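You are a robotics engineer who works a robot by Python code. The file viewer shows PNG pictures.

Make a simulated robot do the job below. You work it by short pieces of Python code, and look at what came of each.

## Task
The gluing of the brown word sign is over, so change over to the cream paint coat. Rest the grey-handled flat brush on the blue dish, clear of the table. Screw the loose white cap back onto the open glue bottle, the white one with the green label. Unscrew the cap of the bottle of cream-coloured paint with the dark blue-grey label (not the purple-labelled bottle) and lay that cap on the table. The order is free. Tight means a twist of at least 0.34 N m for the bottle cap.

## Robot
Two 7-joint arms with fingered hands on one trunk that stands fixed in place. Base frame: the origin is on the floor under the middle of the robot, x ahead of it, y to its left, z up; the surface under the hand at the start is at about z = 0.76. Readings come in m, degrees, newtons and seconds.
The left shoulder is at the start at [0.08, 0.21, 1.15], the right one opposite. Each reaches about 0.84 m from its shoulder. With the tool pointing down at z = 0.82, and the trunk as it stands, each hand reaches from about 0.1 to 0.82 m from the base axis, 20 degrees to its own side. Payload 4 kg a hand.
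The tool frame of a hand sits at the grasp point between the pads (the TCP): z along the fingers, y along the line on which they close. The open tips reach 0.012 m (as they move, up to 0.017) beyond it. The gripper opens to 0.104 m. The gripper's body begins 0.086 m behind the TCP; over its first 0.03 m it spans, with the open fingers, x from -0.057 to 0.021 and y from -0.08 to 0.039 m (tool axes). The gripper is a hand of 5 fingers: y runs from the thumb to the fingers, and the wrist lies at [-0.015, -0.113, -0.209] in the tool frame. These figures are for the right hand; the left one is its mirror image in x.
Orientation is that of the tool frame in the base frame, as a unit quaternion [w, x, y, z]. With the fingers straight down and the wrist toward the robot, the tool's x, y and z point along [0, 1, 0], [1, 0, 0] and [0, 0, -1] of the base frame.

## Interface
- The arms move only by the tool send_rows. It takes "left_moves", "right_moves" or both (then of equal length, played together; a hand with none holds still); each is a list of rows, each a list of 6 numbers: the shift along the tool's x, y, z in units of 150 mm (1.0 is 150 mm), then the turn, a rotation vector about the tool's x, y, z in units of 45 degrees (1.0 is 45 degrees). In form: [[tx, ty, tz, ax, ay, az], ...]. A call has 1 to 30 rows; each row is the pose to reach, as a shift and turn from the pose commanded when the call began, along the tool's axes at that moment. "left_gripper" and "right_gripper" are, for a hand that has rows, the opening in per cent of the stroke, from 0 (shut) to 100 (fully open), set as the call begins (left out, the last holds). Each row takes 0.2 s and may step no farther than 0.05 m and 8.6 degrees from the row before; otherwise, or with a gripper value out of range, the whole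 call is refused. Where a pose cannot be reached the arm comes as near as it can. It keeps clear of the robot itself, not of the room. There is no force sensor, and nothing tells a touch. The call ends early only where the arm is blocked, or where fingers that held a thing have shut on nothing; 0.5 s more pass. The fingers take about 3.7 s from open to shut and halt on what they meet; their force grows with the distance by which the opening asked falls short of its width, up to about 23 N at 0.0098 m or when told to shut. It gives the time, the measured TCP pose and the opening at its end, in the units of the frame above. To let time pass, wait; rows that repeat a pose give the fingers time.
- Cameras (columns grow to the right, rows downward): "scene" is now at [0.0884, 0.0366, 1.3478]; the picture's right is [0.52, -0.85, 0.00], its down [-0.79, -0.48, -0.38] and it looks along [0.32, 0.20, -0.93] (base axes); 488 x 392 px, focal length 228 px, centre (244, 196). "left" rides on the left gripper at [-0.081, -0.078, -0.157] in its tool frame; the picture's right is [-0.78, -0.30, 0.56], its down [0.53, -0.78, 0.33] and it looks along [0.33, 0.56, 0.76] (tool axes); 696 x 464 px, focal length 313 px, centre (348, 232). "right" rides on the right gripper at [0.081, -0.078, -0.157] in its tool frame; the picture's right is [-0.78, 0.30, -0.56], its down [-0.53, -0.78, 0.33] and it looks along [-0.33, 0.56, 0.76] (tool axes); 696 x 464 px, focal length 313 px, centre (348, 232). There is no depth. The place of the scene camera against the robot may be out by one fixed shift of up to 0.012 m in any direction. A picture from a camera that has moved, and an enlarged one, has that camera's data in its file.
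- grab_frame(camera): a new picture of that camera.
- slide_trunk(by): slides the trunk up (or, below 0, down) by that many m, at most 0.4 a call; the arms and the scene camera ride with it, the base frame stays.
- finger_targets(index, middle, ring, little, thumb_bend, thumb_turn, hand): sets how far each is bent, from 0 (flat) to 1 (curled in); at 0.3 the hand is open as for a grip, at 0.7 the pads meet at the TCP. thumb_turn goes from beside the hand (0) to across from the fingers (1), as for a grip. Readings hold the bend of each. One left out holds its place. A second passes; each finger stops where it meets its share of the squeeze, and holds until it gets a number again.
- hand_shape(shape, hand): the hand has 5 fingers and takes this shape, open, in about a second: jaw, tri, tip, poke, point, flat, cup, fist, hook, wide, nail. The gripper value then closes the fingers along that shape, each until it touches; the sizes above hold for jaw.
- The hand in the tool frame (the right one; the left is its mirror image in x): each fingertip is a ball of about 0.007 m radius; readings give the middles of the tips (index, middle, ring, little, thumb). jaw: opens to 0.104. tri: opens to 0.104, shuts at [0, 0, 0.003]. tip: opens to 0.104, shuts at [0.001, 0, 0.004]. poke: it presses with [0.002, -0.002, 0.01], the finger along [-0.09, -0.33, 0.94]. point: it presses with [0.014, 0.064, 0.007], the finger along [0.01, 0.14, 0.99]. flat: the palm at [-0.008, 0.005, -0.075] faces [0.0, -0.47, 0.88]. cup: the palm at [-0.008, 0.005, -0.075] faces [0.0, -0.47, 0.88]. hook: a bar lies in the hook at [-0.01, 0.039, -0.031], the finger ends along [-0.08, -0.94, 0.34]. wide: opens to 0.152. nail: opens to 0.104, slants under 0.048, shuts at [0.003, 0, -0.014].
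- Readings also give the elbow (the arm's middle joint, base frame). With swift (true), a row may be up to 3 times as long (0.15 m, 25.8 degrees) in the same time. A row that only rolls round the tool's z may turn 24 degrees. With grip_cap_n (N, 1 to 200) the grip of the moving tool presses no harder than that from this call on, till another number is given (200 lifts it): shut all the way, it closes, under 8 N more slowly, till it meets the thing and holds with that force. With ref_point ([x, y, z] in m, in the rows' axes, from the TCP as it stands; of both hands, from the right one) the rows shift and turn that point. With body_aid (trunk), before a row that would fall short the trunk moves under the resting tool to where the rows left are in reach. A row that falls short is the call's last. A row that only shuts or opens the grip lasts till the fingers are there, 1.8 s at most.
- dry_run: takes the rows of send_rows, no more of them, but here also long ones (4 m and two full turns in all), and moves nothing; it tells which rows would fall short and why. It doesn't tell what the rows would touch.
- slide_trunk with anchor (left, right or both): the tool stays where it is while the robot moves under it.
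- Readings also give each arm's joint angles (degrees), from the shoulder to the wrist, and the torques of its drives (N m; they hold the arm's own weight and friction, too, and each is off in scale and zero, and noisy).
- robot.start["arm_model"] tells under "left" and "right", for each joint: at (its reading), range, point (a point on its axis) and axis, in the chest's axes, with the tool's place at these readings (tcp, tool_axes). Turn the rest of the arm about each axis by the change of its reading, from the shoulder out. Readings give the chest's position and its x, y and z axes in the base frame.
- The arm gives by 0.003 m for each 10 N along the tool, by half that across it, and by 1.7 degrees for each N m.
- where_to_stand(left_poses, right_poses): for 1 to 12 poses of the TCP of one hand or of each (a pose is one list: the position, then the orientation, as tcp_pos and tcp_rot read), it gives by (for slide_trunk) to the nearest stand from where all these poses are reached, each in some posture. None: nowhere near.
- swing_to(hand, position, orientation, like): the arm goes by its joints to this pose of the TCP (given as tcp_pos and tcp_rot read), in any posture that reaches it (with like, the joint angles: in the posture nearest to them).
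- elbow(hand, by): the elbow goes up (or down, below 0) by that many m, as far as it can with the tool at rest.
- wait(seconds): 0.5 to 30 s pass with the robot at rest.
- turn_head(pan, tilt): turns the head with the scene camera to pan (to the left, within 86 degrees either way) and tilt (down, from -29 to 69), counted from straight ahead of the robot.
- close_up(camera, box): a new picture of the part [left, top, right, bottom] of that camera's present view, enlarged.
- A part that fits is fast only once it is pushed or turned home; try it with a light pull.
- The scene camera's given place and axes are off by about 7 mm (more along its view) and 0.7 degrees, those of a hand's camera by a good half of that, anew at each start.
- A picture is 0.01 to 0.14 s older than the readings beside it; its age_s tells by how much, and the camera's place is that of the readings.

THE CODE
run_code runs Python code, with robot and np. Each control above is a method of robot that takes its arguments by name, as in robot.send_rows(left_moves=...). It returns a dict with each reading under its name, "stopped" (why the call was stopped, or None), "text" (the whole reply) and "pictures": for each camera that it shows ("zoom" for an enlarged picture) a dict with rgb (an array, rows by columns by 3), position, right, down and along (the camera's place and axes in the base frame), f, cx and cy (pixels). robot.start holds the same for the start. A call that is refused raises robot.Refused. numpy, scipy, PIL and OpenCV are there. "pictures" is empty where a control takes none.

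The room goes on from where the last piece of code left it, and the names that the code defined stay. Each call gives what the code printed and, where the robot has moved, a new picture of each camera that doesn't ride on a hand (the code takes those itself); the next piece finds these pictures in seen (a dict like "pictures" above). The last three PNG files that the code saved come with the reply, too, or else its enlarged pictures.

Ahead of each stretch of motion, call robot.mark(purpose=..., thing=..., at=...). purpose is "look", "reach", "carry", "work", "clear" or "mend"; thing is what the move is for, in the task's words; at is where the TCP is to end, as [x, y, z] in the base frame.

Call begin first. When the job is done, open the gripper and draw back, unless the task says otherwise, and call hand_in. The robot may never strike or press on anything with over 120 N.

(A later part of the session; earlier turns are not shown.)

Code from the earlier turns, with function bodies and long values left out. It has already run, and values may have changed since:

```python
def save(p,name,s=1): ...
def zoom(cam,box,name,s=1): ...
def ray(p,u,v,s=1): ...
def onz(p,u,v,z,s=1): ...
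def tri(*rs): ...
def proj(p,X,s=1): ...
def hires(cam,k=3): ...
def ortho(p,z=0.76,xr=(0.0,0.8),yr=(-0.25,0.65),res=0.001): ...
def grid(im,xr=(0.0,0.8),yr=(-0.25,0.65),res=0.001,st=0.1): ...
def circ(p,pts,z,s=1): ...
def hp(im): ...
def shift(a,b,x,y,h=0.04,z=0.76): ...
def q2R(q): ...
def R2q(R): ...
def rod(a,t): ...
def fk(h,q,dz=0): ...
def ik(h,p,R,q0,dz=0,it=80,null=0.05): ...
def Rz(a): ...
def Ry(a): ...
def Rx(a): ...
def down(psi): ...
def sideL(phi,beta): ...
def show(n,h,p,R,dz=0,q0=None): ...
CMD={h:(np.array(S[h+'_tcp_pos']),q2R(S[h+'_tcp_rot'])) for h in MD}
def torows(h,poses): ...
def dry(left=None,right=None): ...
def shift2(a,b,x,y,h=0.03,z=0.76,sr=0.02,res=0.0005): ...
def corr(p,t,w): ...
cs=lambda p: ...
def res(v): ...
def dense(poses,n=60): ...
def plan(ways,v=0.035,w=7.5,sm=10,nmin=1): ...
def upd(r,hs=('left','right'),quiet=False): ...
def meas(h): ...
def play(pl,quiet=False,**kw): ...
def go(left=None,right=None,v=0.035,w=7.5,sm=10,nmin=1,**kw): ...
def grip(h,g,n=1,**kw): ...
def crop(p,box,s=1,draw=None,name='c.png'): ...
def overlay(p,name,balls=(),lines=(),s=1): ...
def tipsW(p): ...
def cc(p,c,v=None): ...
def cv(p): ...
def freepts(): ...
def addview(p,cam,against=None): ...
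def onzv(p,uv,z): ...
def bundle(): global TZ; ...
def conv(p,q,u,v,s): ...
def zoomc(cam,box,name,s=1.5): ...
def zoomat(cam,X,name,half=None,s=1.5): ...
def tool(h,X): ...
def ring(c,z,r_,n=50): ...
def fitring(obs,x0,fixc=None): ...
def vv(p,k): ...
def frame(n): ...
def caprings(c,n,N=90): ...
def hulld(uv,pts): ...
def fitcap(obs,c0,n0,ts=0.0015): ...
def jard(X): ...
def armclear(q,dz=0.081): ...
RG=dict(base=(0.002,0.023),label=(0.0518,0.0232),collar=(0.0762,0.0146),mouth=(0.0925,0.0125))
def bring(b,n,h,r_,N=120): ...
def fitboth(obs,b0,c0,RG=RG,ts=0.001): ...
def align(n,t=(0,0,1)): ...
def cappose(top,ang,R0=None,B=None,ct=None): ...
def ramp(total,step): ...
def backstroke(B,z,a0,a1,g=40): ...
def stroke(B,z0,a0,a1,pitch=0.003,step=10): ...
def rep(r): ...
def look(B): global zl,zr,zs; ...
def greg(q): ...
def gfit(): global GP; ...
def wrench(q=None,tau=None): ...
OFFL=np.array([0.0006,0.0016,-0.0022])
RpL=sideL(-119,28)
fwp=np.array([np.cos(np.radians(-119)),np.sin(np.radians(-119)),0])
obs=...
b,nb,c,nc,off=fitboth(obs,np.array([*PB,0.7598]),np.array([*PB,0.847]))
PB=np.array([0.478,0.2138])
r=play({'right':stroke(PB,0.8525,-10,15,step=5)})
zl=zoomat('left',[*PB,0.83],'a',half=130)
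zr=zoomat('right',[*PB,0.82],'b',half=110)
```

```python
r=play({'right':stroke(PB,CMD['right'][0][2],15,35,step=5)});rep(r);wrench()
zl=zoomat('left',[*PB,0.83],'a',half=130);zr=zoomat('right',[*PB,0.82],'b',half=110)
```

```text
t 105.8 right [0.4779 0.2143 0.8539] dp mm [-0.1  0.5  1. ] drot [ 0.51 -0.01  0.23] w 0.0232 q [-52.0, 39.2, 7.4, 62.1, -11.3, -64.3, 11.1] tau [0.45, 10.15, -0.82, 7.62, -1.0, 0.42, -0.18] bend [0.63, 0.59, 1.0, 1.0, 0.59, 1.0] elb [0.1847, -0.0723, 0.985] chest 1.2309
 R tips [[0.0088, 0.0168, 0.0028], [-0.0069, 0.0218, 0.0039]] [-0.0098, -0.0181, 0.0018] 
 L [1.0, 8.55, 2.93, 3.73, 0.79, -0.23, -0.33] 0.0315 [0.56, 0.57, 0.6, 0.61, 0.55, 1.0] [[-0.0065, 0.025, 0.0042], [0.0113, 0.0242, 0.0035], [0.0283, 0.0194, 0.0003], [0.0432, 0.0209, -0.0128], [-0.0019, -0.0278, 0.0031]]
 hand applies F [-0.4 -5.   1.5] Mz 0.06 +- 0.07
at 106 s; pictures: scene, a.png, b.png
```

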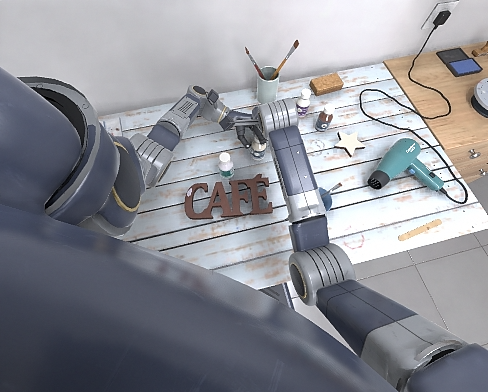

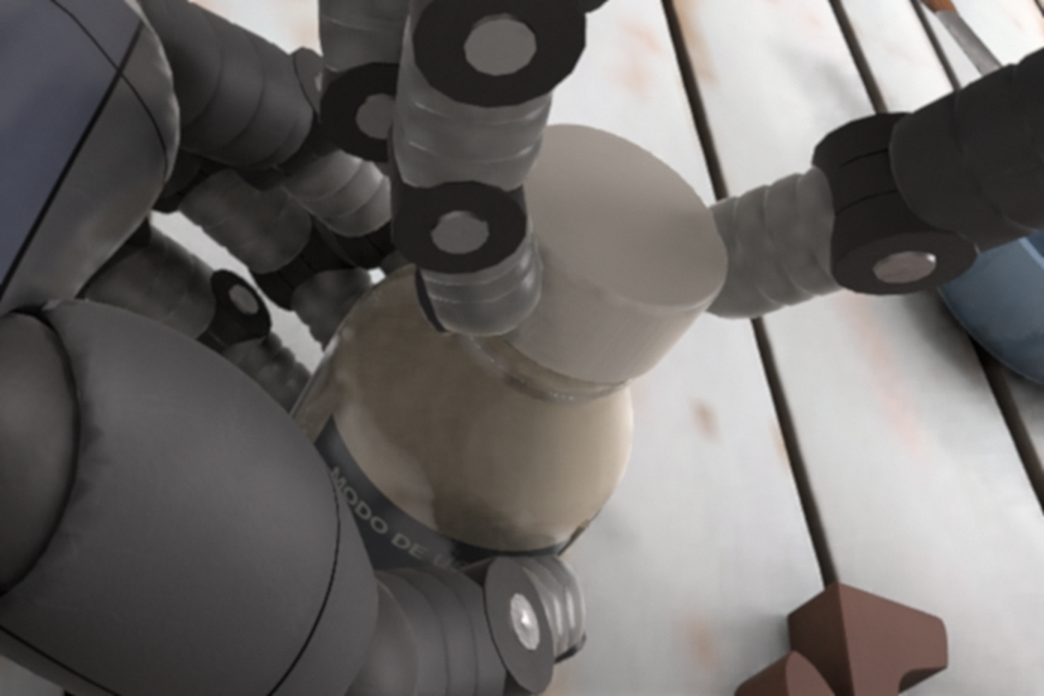

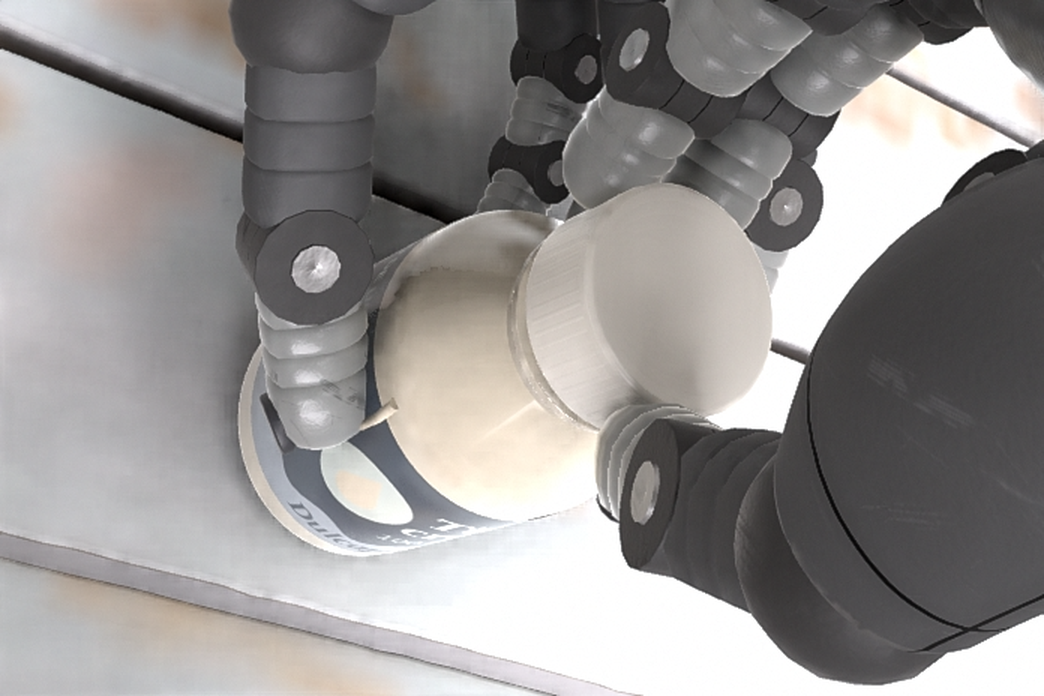

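```python
pl=stroke(PB,CMD['right'][0][2],35,112,step=8.4)
d=dry(right=pl)
if 'every row is in reach' in d['text']:
    r=play({'right':pl},grip_cap_n=10);rep(r);wrench()
look(PB)
```

```text
every row is in reach
right fingertips at the last pose, as now bent (base frame): [[0.463, 0.226, 0.851], [0.476, 0.236, 0.85], [0.502, 0.219, 0.919], [0.514, 0.221, 0.925], [0.494, 0.2, 0.853]]
t 108.5 right [0.4792 0.214  0.8549] dp mm [1.2 0.2 1.4] drot [ 0.   0.  -0.1] w 0.0276 q [-36.5, 62.0, 5.0, 23.0, 32.4, -78.2, -82.9] tau [-1.02, 12.24, -0.48, 6.72, 0.76, 0.07, 0.07] bend [0.61, 0.6, 1.0, 1.0, 0.59, 1.0] elb [0.2865, -0.0557, 1.0711] chest 1.2305
 R tips [[0.0081, 0.0182, 0.0028], [-0.0091, 0.0194, 0.0031]] [-0.0011, -0.0212, 0.0035] 
 L [0.11, 8.1, 2.74, 4.31, 0.73, -0.2, -0.16] 0.0315 [0.57, 0.57, 0.6, 0.61, 0.55, 1.0] [[-0.0072, 0.024, 0.0037], [0.0119, 0.0246, 0.0037], [0.0285, 0.0213, -0.001], [0.0432, 0.0209, -0.0128], [0.0014, -0.0302, 0.0025]]
 hand applies F [-0.2 -1.  -0.7] Mz -0.06 +- 0.06
at 109 s; pictures: scene, a.png, b.png, c.png
```

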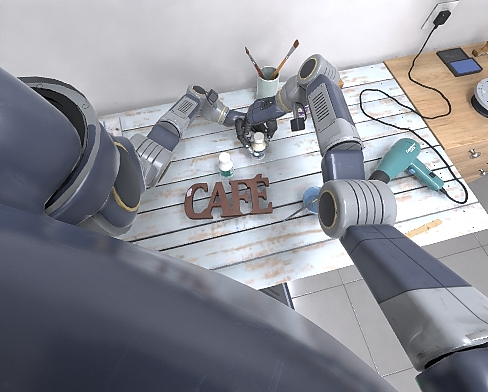

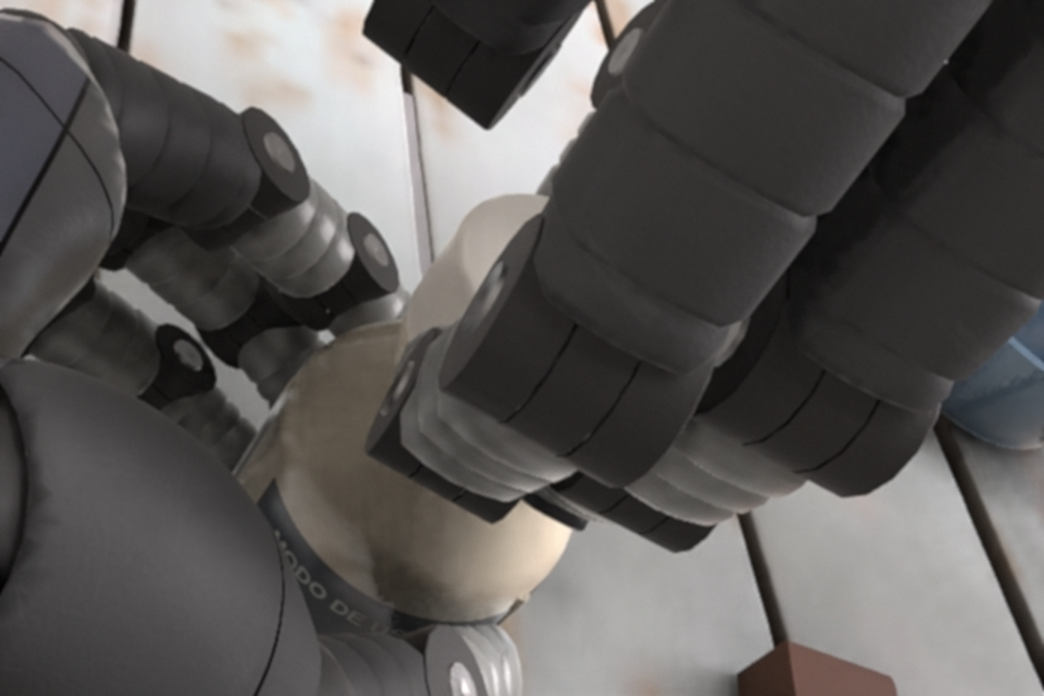

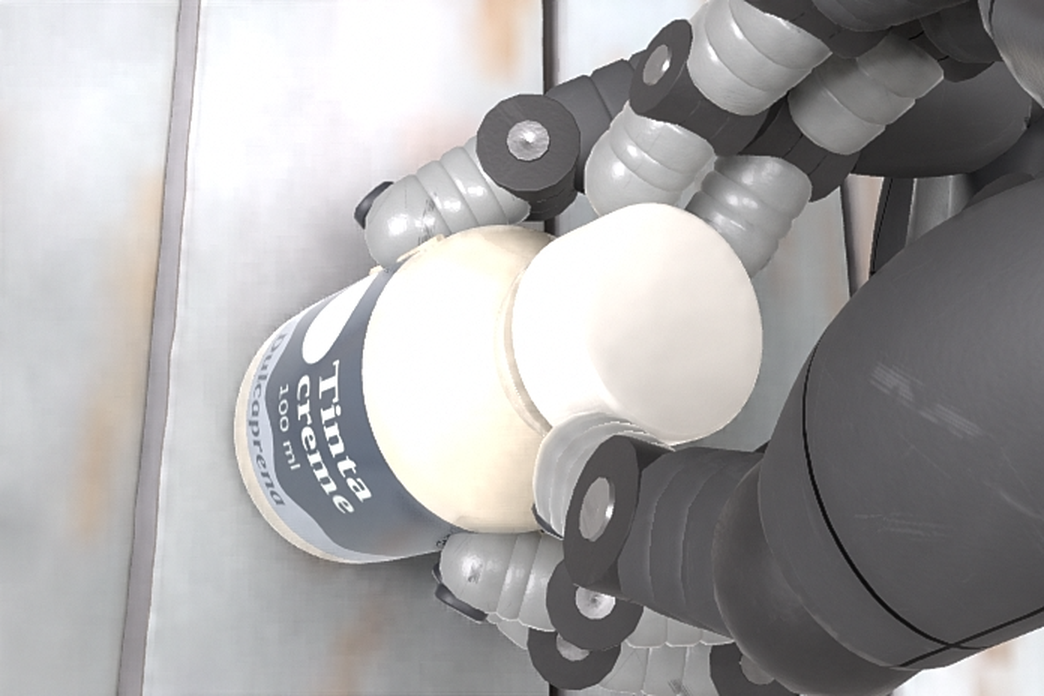

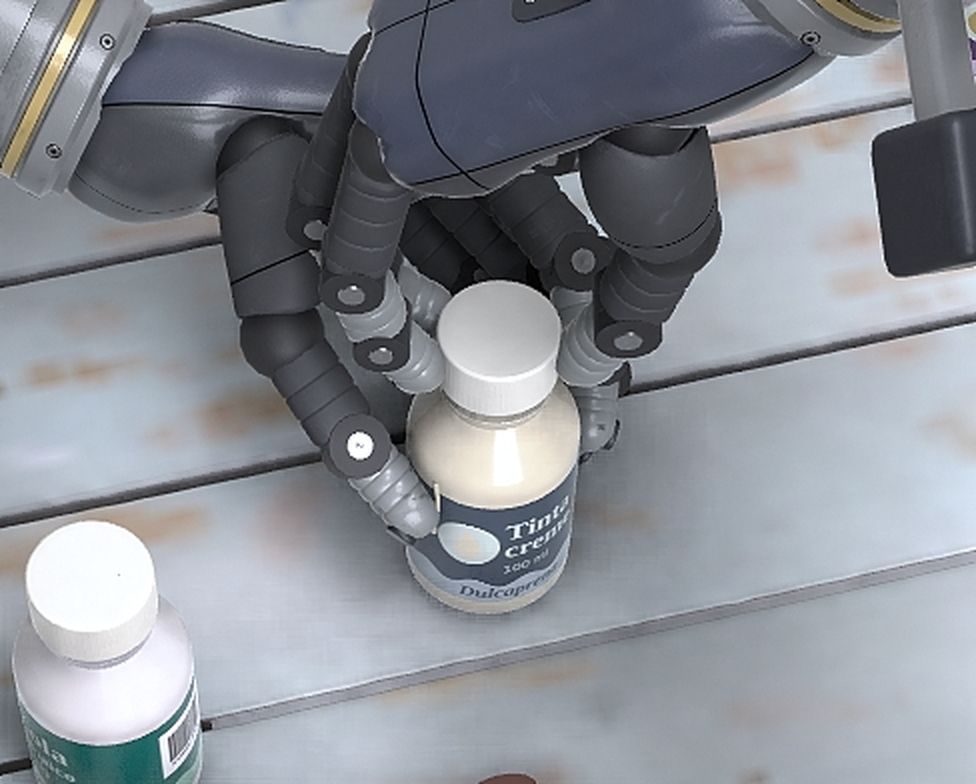

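```python
PB=np.array([0.4781,0.2141])
r=backstroke(PB,0.8535,112,-10)
r=grip('right',0,2,grip_cap_n=10)
r=play({'right':stroke(PB,0.8535,-10,112,step=8.4)});rep(r);w=wrench()
assert np.linalg.norm(w[:3])<6
r=backstroke(PB,0.8545,112,-10)
r=grip('right',0,2,grip_cap_n=10)
pl=stroke(PB,0.8545,-10,112,step=8.4)
for i,dz in zip((-3,-2,-1),(0.0007,0.0014,0.002)): pl[i]=(pl[i][0]+[0,0,dz],pl[i][1])
r=play({'right':pl});rep(r);w=wrench()
look(PB)
```

```text
t 113.0 right [0.4784 0.2136 0.8542] dp mm [ 0.3 -0.5  0.7] drot [-0.09 -0.07 -0.14] w 0.0432 q [-60.1, 49.4, 8.3, 45.8, -40.0, -78.8, 66.2] tau [-0.81, 11.73, -2.61, 6.38, -1.32, 0.39, 0.06] bend [0.55, 0.54, 0.95, 0.96, 0.53, 1.0] elb [0.1869, -0.021, 1.0187] chest 1.2295
t 114.9 right [0.4781 0.2138 0.8537] dp mm [ 0.  -0.3  0.2] drot [-0.18 -0.15 -0.07] w 0.0267 q [-60.1, 49.4, 8.3, 45.8, -40.0, -78.7, 66.2] tau [-1.75, 11.41, -2.29, 6.76, -0.87, 0.47, 0.03] bend [0.57, 0.61, 0.99, 1.0, 0.6, 1.0] elb [0.1825, -0.0236, 1.0191] chest 1.2295
t 118.5 right [0.4795 0.2132 0.8546] dp mm [ 1.4 -0.9  0.1] drot [ 0.42 -0.38 -0.1 ] w 0.0239 q [-36.5, 61.4, 4.9, 24.2, 32.6, -78.3, -83.1] tau [-2.39, 12.67, -0.32, 6.07, 2.11, -0.8, 0.22] bend [0.58, 0.62, 1.0, 1.0, 0.62, 1.0] elb [0.2852, -0.0584, 1.069] chest 1.2296
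 R tips [[0.0077, 0.0233, 0.0035], [-0.0094, 0.0181, 0.0043]] [-0.0009, -0.019, 0.0029] 
 L [0.6, 8.21, 3.12, 4.73, 0.97, 0.45, 0.01] 0.033 [0.58, 0.58, 0.6, 0.61, 0.55, 1.0] [[-0.0065, 0.0228, 0.0032], [0.0105, 0.0239, 0.0032], [0.0274, 0.0212, 0.0003], [0.0432, 0.0209, -0.0128], [-0.0002, -0.0296, 0.003]]
 hand applies F [-4.6 -0.5  2.2] Mz -0.00 +- 0.06
t 122.5 right [0.4778 0.2134 0.8555] dp mm [-0.3 -0.7  1. ] drot [ 0.06 -0.25  0.18] w 0.0419 q [-60.2, 48.9, 8.6, 46.7, -40.1, -78.6, 65.9] tau [-1.29, 11.94, -2.51, 6.39, -1.37, 0.44, 0.07] bend [0.54, 0.54, 0.95, 0.96, 0.54, 1.0] elb [0.1842, -0.028, 1.0179] chest 1.2309
t 124.4 right [0.478  0.2136 0.8554] dp mm [-0.1 -0.5  0.9] drot [-0.01 -0.16  0.18] w 0.0241 q [-60.2, 49.0, 8.6, 46.5, -40.1, -78.6, 65.8] tau [-1.67, 11.88, -2.51, 6.55, -1.03, 0.59, 0.07] bend [0.58, 0.62, 0.99, 1.0, 0.61, 1.0] elb [0.1862, -0.0235, 1.0185] chest 1.2309
t 128.0 right [0.479  0.2121 0.8573] dp mm [ 0.9 -2.  -0.2] drot [ 0.54 -0.36 -0.32] w 0.0236 q [-36.1, 60.8, 3.3, 25.5, 34.0, -78.7, -82.2] tau [-2.53, 13.37, -0.34, 6.58, 2.36, -0.89, 0.26] bend [0.58, 0.62, 1.0, 1.0, 0.62, 1.0] elb [0.2801, -0.0618, 1.0675] chest 1.2295
 R tips [[0.0089, 0.021, 0.0041], [-0.0088, 0.0168, 0.0033]] [0.0005, -0.0189, 0.0031] 
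 L [0.71, 8.36, 3.13, 4.61, 0.88, 0.55, 0.1] 0.0324 [0.58, 0.57, 0.6, 0.61, 0.55, 1.0] [[-0.0059, 0.0233, 0.0037], [0.01, 0.0238, 0.0035], [0.0274, 0.0212, 0.0003], [0.0432, 0.0209, -0.0128], [-0.0009, -0.0299, 0.003]]
 hand applies F [-5.2 -0.7  3.8] Mz -0.01 +- 0.06
at 128 s; pictures: scene, a.png, b.png, c.png
```

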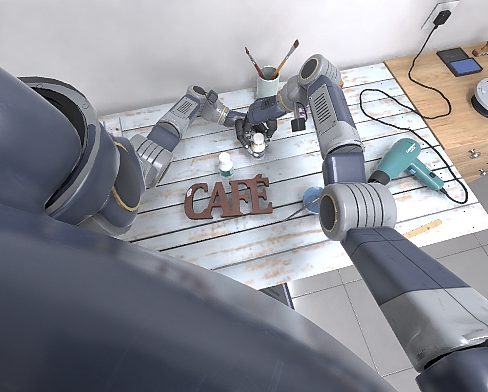

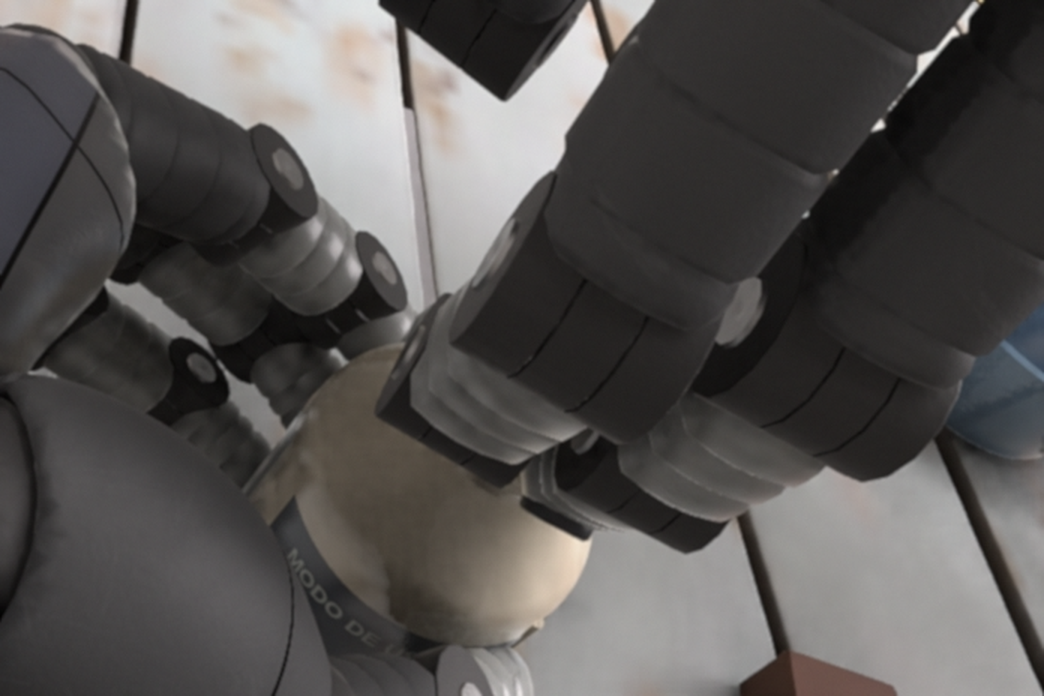

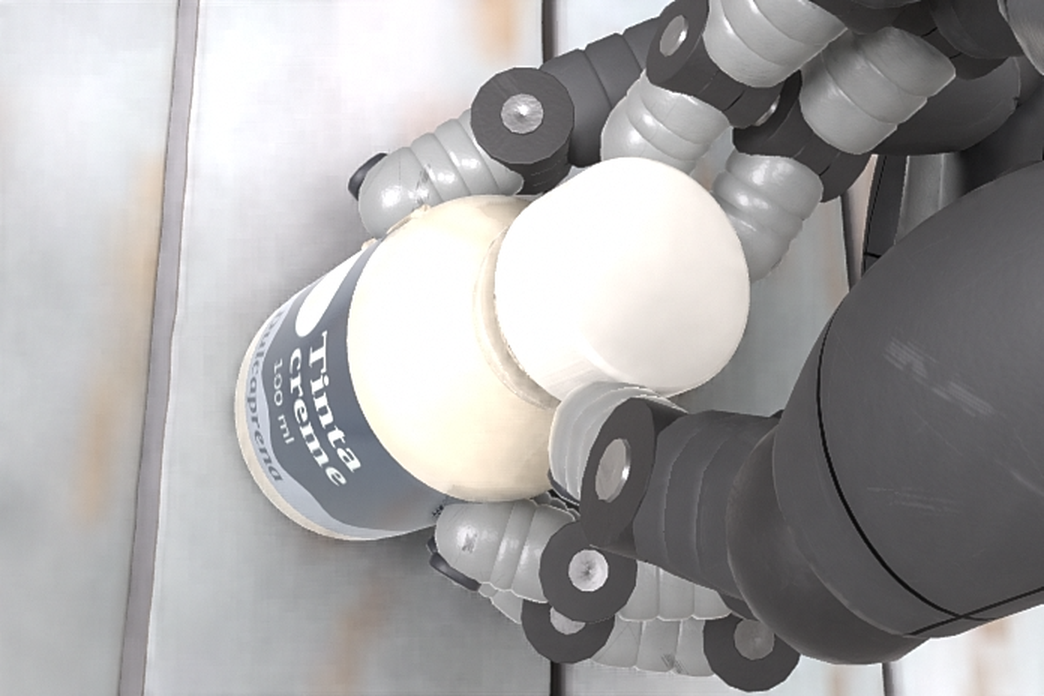

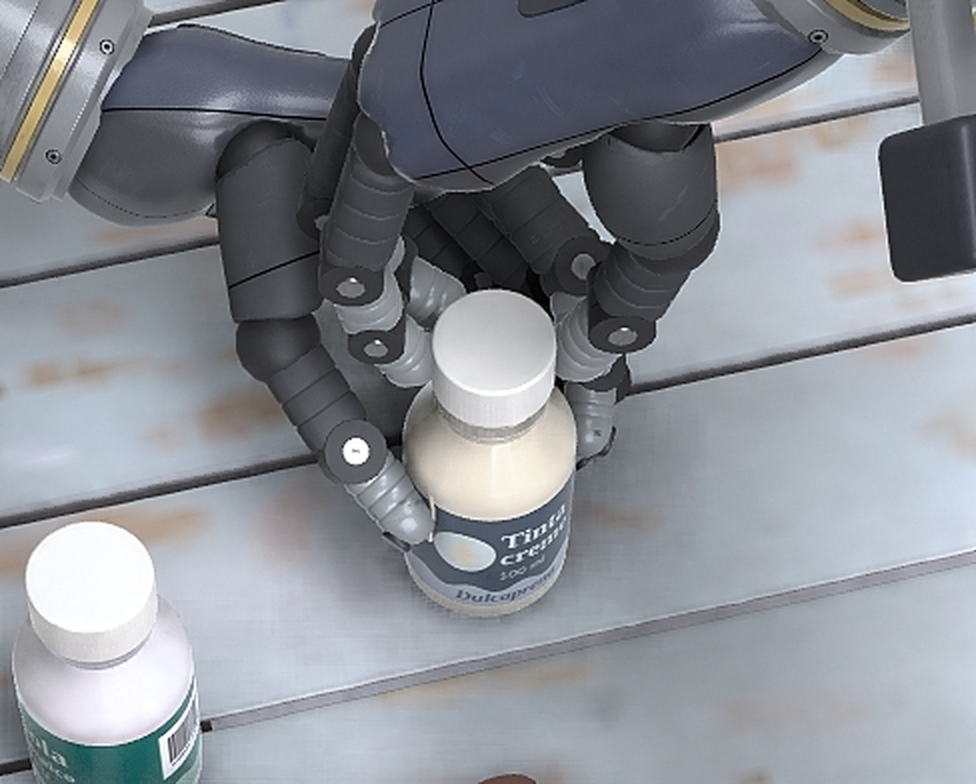

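```python
r=backstroke(PB,0.8557,112,-12);wrench()
zl=zoomat('left',[*PB,0.83],'a',half=130);zr=zoomat('right',[*PB,0.82],'b',half=110)
```

```text
t 131.9 right [0.4778 0.212  0.8566] dp mm [-0.3 -2.1  0.9] drot [0.   0.   0.07] w 0.0417 q [-59.8, 50.0, 7.4, 45.2, -39.8, -80.1, 68.1] tau [-1.32, 11.3, -2.34, 7.02, -1.15, 0.41, -0.05] bend [0.54, 0.54, 0.95, 0.97, 0.54, 1.0] elb [0.187, -0.0201, 1.0228] chest 1.2293
 hand applies F [ 0.2 -0.  -0. ] Mz 0.13 +- 0.06
at 132 s; pictures: scene, a.png, b.png
```

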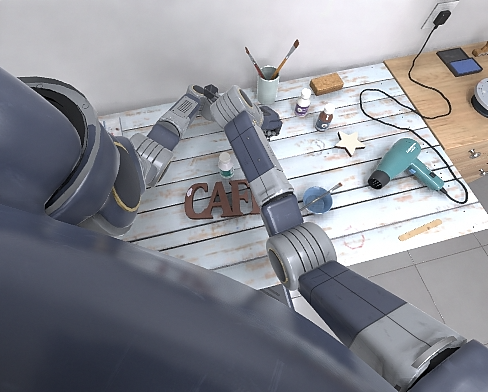

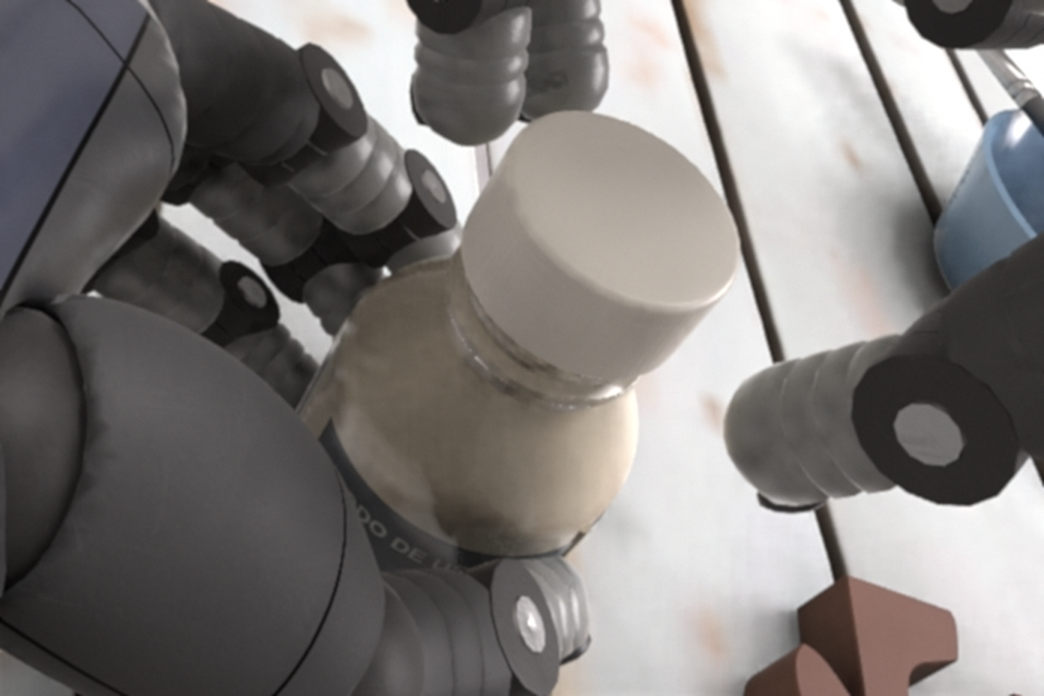

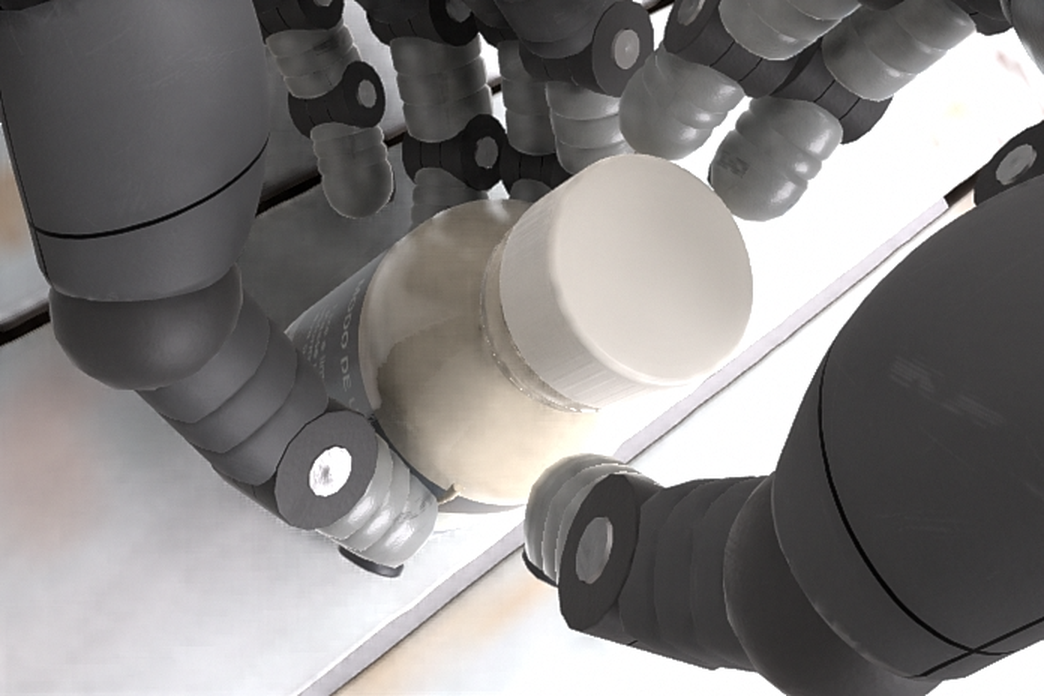

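```python
obs=[(zl,1.5,dict(label=[(331,422),(355,472),(400,516),(450,545),(505,556)],cap=[(461,245),(474,205),(530,127),(578,110),(650,133),(713,188),(741,252),(726,293),(655,367),(607,380),(487,303),(545,357)])),
 (zr,1.5,dict(label=[(385,255),(365,300),(358,350),(373,410),(420,473)],cap=[(632,154),(700,180),(753,288),(737,345),(705,377),(499,275),(514,222),(585,168),(522,350),(585,404)]))]
b,nb,c,nc,off=fitboth(obs,np.array([*PB,0.7602]),np.array([*PB,0.85]))
print('seen by right cam',tool('right',c+off[1]))
```

```text
rms 1.1847426164907486 offs [-0.   0.  -0.8 -0.3  0.9  0.8  0.3 -1.1]
base [0.4775 0.2116 0.7601] lean deg [1.8146 1.9847] mouth [0.4804 0.2147 0.8516] 
cap [0.4803 0.2165 0.8536] lean [1.3928 1.8331] in tool [0.0049 0.0015 0.003 ] cap top above base 0.10100946108620992 off axis [-0.0002  0.0017 -0.0001]
seen by right cam [0.0054 0.0023 0.0041]
at 132 s; pictures: none, as the robot has not moved
```

```python
n_=(nb+nc)/np.linalg.norm(nb+nc);A=align(n_);dr=np.r_[n_[:2],0]/np.linalg.norm(n_[:2]);piv=b+0.015*dr
eo=np.array([-0.001,-0.002,0.002])
Lp=(piv+A@(CMD['left'][0]+eo-piv)-eo,A@CMD['left'][1])
c2=piv+A@(c-piv);print(c2)
PB=c2[:2]+np.array([0,0.0003])
robot.mark(purpose='work',thing='cap of the cream paint bottle',at=[*PB,0.857])
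r=go(left=[Lp],right=[([*PB,0.856],down(-10))],nmin=3)
r=grip('right',0,2,grip_cap_n=10);rep(r);wrench()
zl=zoomat('left',[*PB,0.83],'a',half=130);zr=zoomat('right',[*PB,0.82],'b',half=110)
```

```text
[0.4777 0.2134 0.8531]
t 132.9 left [0.4792 0.2111 0.805 ] dp mm [-0.3 -2.7  2.6] drot [-0.12  0.03 -0.18] w 0.0324 q [45.4, 38.9, -43.9, 36.8, 93.3, -87.7, -41.6] tau [-0.32, 7.48, 2.95, 4.51, 0.94, -0.4, -0.19] bend [0.57, 0.57, 0.6, 0.61, 0.55, 1.0] elb [0.1946, 0.3454, 0.9863] chest 1.2293
t 132.9 right [0.4779 0.2118 0.8561] dp mm [ 0.2 -1.9  0.1] drot [ 0.06 -0.25  0.02] w 0.0417 q [-59.7, 49.0, 7.1, 46.7, -39.1, -79.3, 66.2] tau [-1.38, 11.84, -2.23, 6.38, -1.28, 0.39, 0.05] bend [0.54, 0.54, 0.95, 0.97, 0.54, 1.0] elb [0.1874, -0.0232, 1.0184] chest 1.2293
t 134.6 right [0.4777 0.2135 0.8566] dp mm [ 0.  -0.2  0.6] drot [ 0.06 -0.25  0.02] w 0.0268 q [-59.7, 49.0, 7.1, 46.7, -39.2, -79.2, 66.2] tau [-1.28, 11.6, -2.24, 7.0, -1.25, 0.47, 0.02] bend [0.59, 0.61, 0.99, 1.0, 0.6, 1.0] elb [0.1874, -0.0232, 1.0184] chest 1.2293
 R tips [[0.008, 0.0219, 0.0039], [-0.0093, 0.0194, 0.0038]] [0.0, -0.02, 0.0033] 
 L [-0.29, 7.44, 2.49, 4.7, 0.89, -0.29, -0.16] 0.0319 [0.57, 0.57, 0.6, 0.61, 0.55, 1.0] [[-0.0066, 0.0238, 0.0034], [0.0099, 0.0233, 0.0043], [0.0274, 0.0212, 0.0003], [0.0432, 0.0209, -0.0128], [-0.0005, -0.0288, 0.0034]]
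 hand applies F [0.5 0.1 0.3] Mz 0.04 +- 0.06
at 135 s; pictures: scene, a.png, b.png
```

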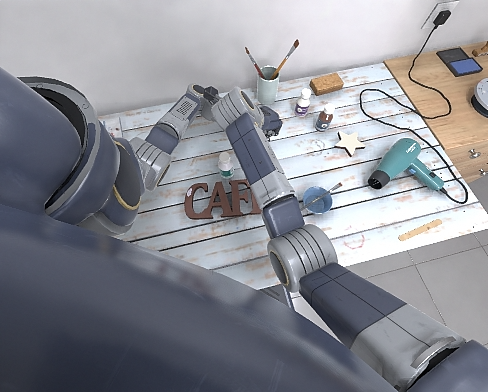

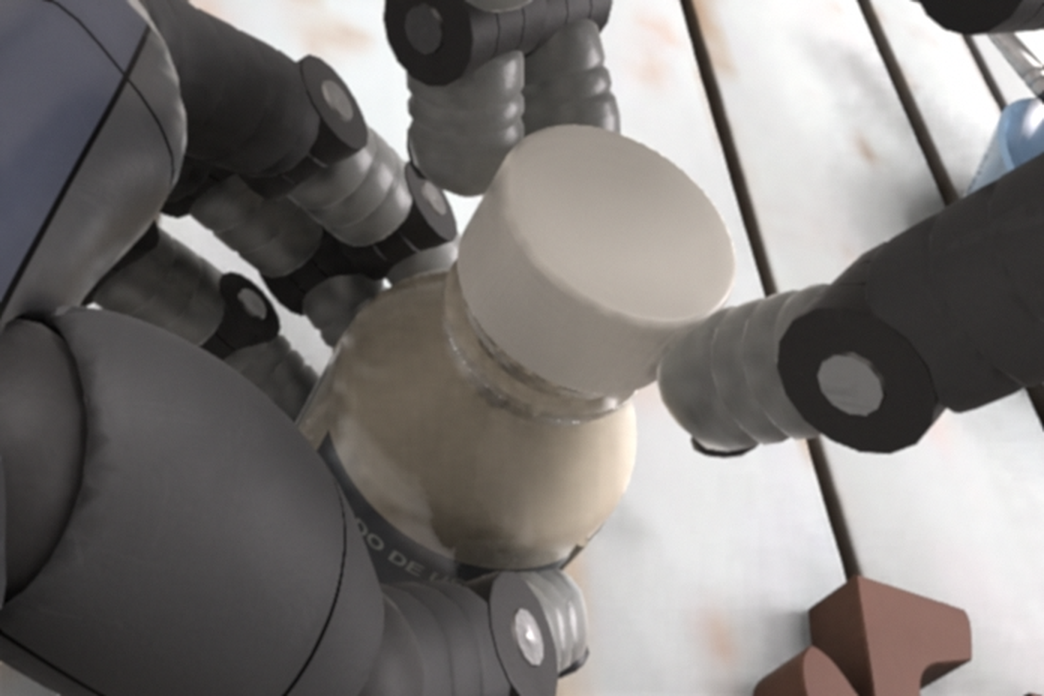

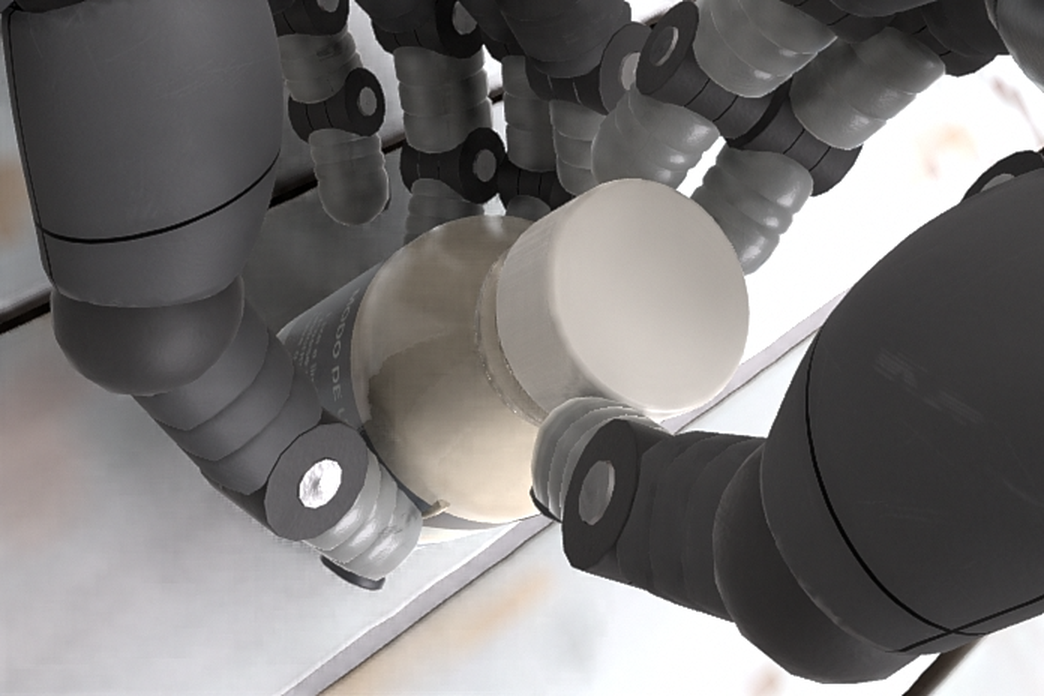

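```python
e=np.array([0.0012,0.0005,0]);cw=CMD['right'][0]+down(-10)@e
pl=[(np.array([cw[0],cw[1],p_[2]])-R_@e,R_) for p_,R_ in stroke(PB,0.856,-10,112,step=8.4)]
for i,dz in zip((-3,-2,-1),(0.001,0.002,0.003)): pl[i]=(pl[i][0]+[0,0,dz],pl[i][1])
r=play({'right':pl});rep(r);w=wrench()
look(PB)
```

```text
t 138.2 right [0.4787 0.2139 0.8605] dp mm [-1.  -0.9  0.5] drot [0.11 0.02 0.15] w 0.0261 q [-36.3, 62.0, 3.8, 24.3, 33.4, -79.3, -82.2] tau [-1.01, 12.44, -0.39, 6.86, 1.04, 0.19, 0.04] bend [0.59, 0.61, 1.0, 1.0, 0.6, 1.0] elb [0.2844, -0.0592, 1.0723] chest 1.23
 R tips [[0.0079, 0.0202, 0.0036], [-0.0093, 0.0194, 0.0038]] [-0.0013, -0.0198, 0.0032] 
 L [-0.57, 7.67, 2.5, 4.42, 0.97, -0.44, -0.14] 0.0323 [0.57, 0.57, 0.6, 0.61, 0.55, 1.0] [[-0.0053, 0.0232, 0.0043], [0.0112, 0.0245, 0.0041], [0.0274, 0.0212, 0.0003], [0.0432, 0.0209, -0.0128], [-0.0002, -0.0292, 0.0028]]
 hand applies F [-0.1 -0.3 -0.5] Mz -0.04 +- 0.06
at 138 s; pictures: scene, a.png, b.png, c.png
```

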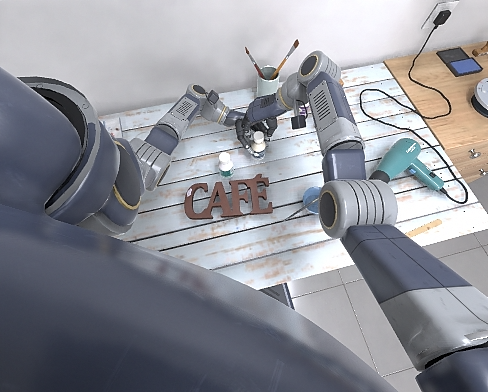

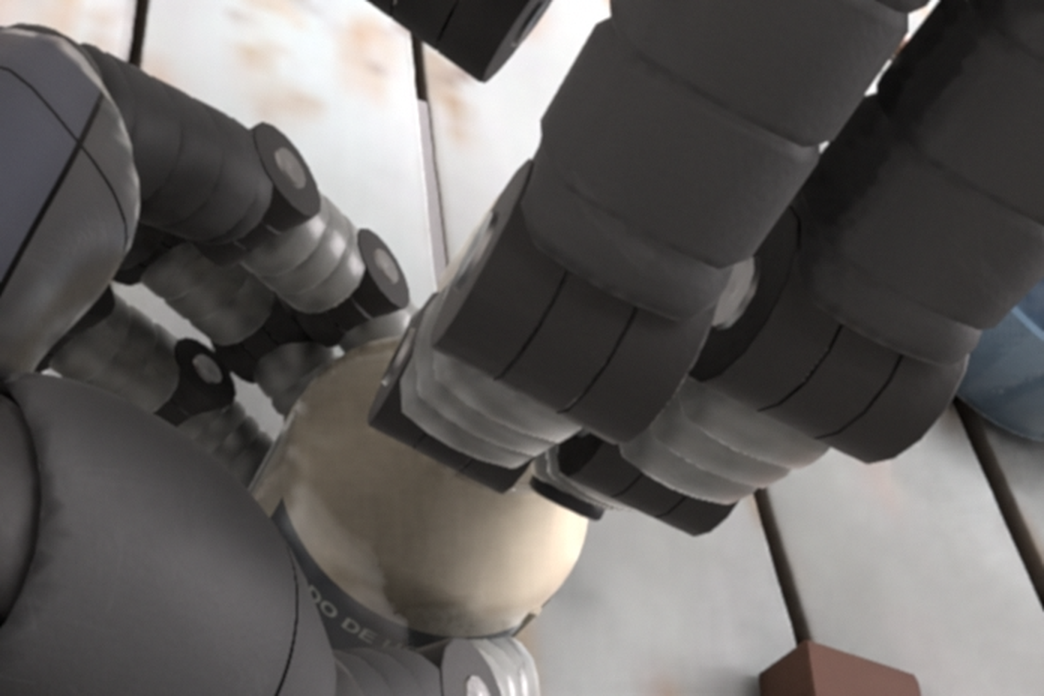

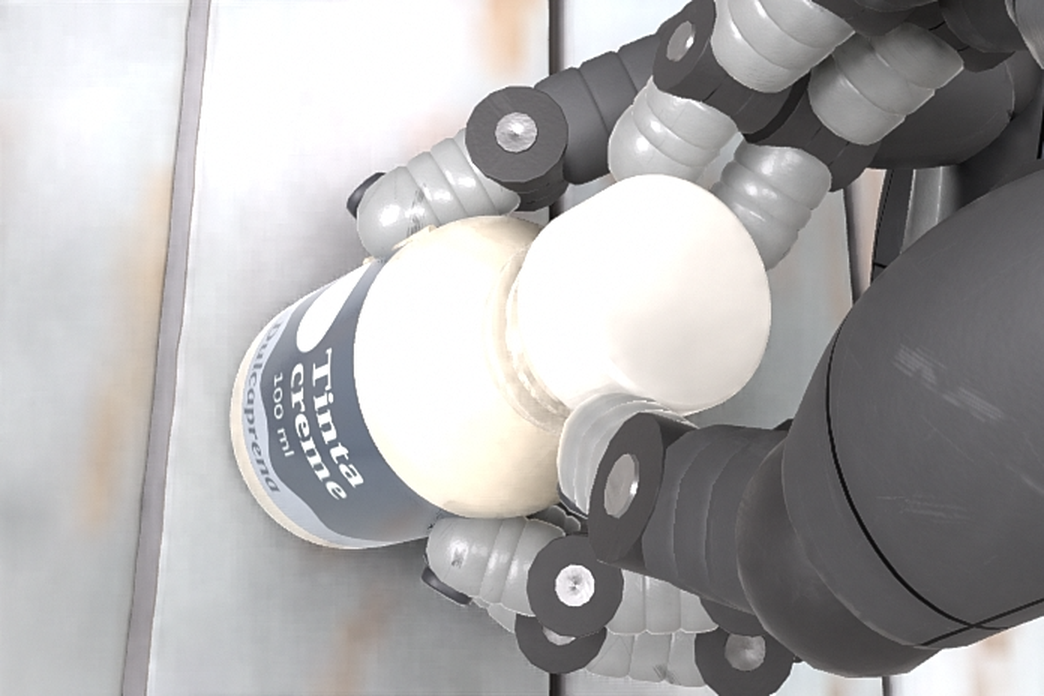

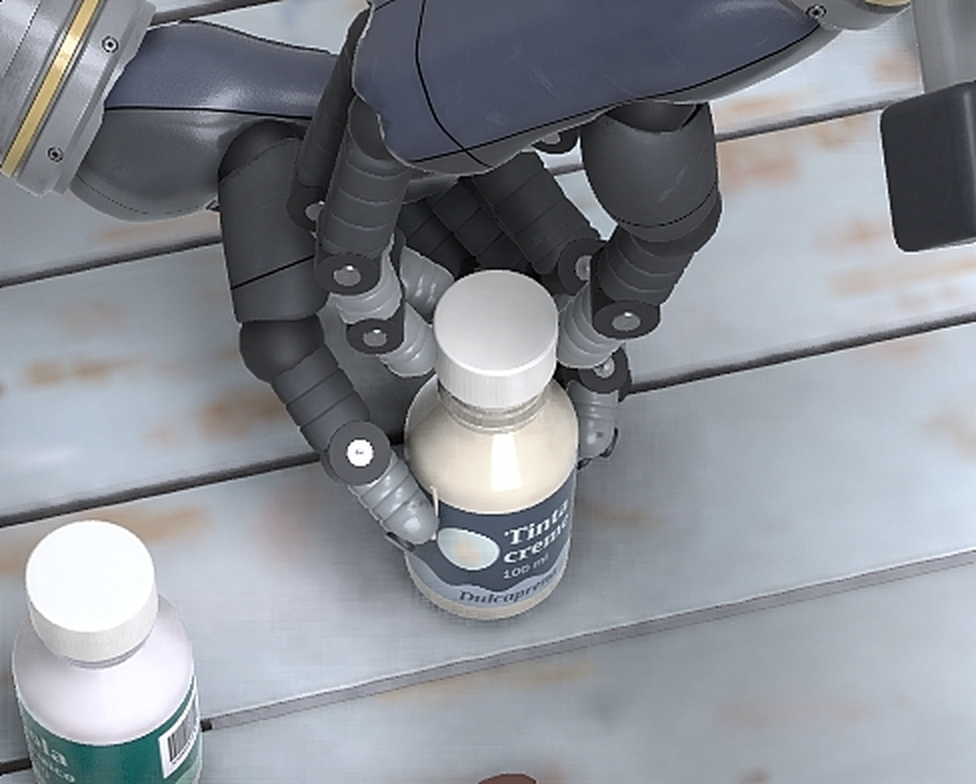

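```python
PL=np.array([0.49,0.095]);p0,R0=CMD['right']
robot.mark(purpose='carry',thing='cap of the cream paint bottle',at=[*PL,0.7725])
first=[(p0+[0,0,dz],R0) for dz in (0.004,0.011,0.02)]
sv=CMD['right'];CMD['right']=first[-1]
rest=plan({'right':[([p0[0],p0[1]-0.005,0.895],down(110)),([0.489,0.11,0.89],down(92)),([*PL,0.83],down(90)),([*PL,0.781],down(90))]},v=0.025)['right'];CMD['right']=sv
pl=first+rest+[(np.array([*PL,z_]),down(90)) for z_ in (0.776,0.773)]
d=dry(right=pl)
if 'every row is in reach' in d['text']:
    r=play({'right':pl});rep(r);wrench()
zr=zoomat('right',[*PL,0.77],'b',half=110);zs=zoomat('scene',[0.48,0.16,0.8],'c',s=2);zl=zoomat('left',[*PB,0.83],'a',half=200)
```

```text
every row is in reach
right fingertips at the last pose, as now bent (base frame): [[0.482, 0.115, 0.769], [0.499, 0.113, 0.769], [0.515, 0.089, 0.838], [0.527, 0.088, 0.843], [0.491, 0.074, 0.77]]
t 141.7 right [0.4906 0.0944 0.7724] dp mm [ 0.6 -0.6 -0.6] drot [-0.23  0.    0.23] w 0.0261 q [-28.8, 36.9, 9.3, 50.7, 29.6, -75.0, -74.4] tau [-1.13, 10.39, -0.96, 7.15, 1.05, 0.38, 0.02] bend [0.59, 0.61, 1.0, 1.0, 0.6, 1.0] elb [0.2224, -0.126, 0.9784] chest 1.2296
 R tips [[0.0079, 0.0202, 0.0036], [-0.0093, 0.0194, 0.0038]] [0.0001, -0.0203, 0.0023] 
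 L [-0.06, 7.25, 2.71, 4.41, 0.88, -0.35, -0.15] 0.0323 [0.57, 0.57, 0.6, 0.61, 0.55, 1.0] [[-0.0053, 0.0232, 0.0043], [0.0112, 0.0245, 0.0041], [0.0274, 0.0212, 0.0003], [0.0432, 0.0209, -0.0128], [-0.0002, -0.0292, 0.0028]]
 hand applies F [-0.  -0.1  0.3] Mz -0.02 +- 0.06
at 142 s; pictures: scene, b.png, c.png, a.png
```

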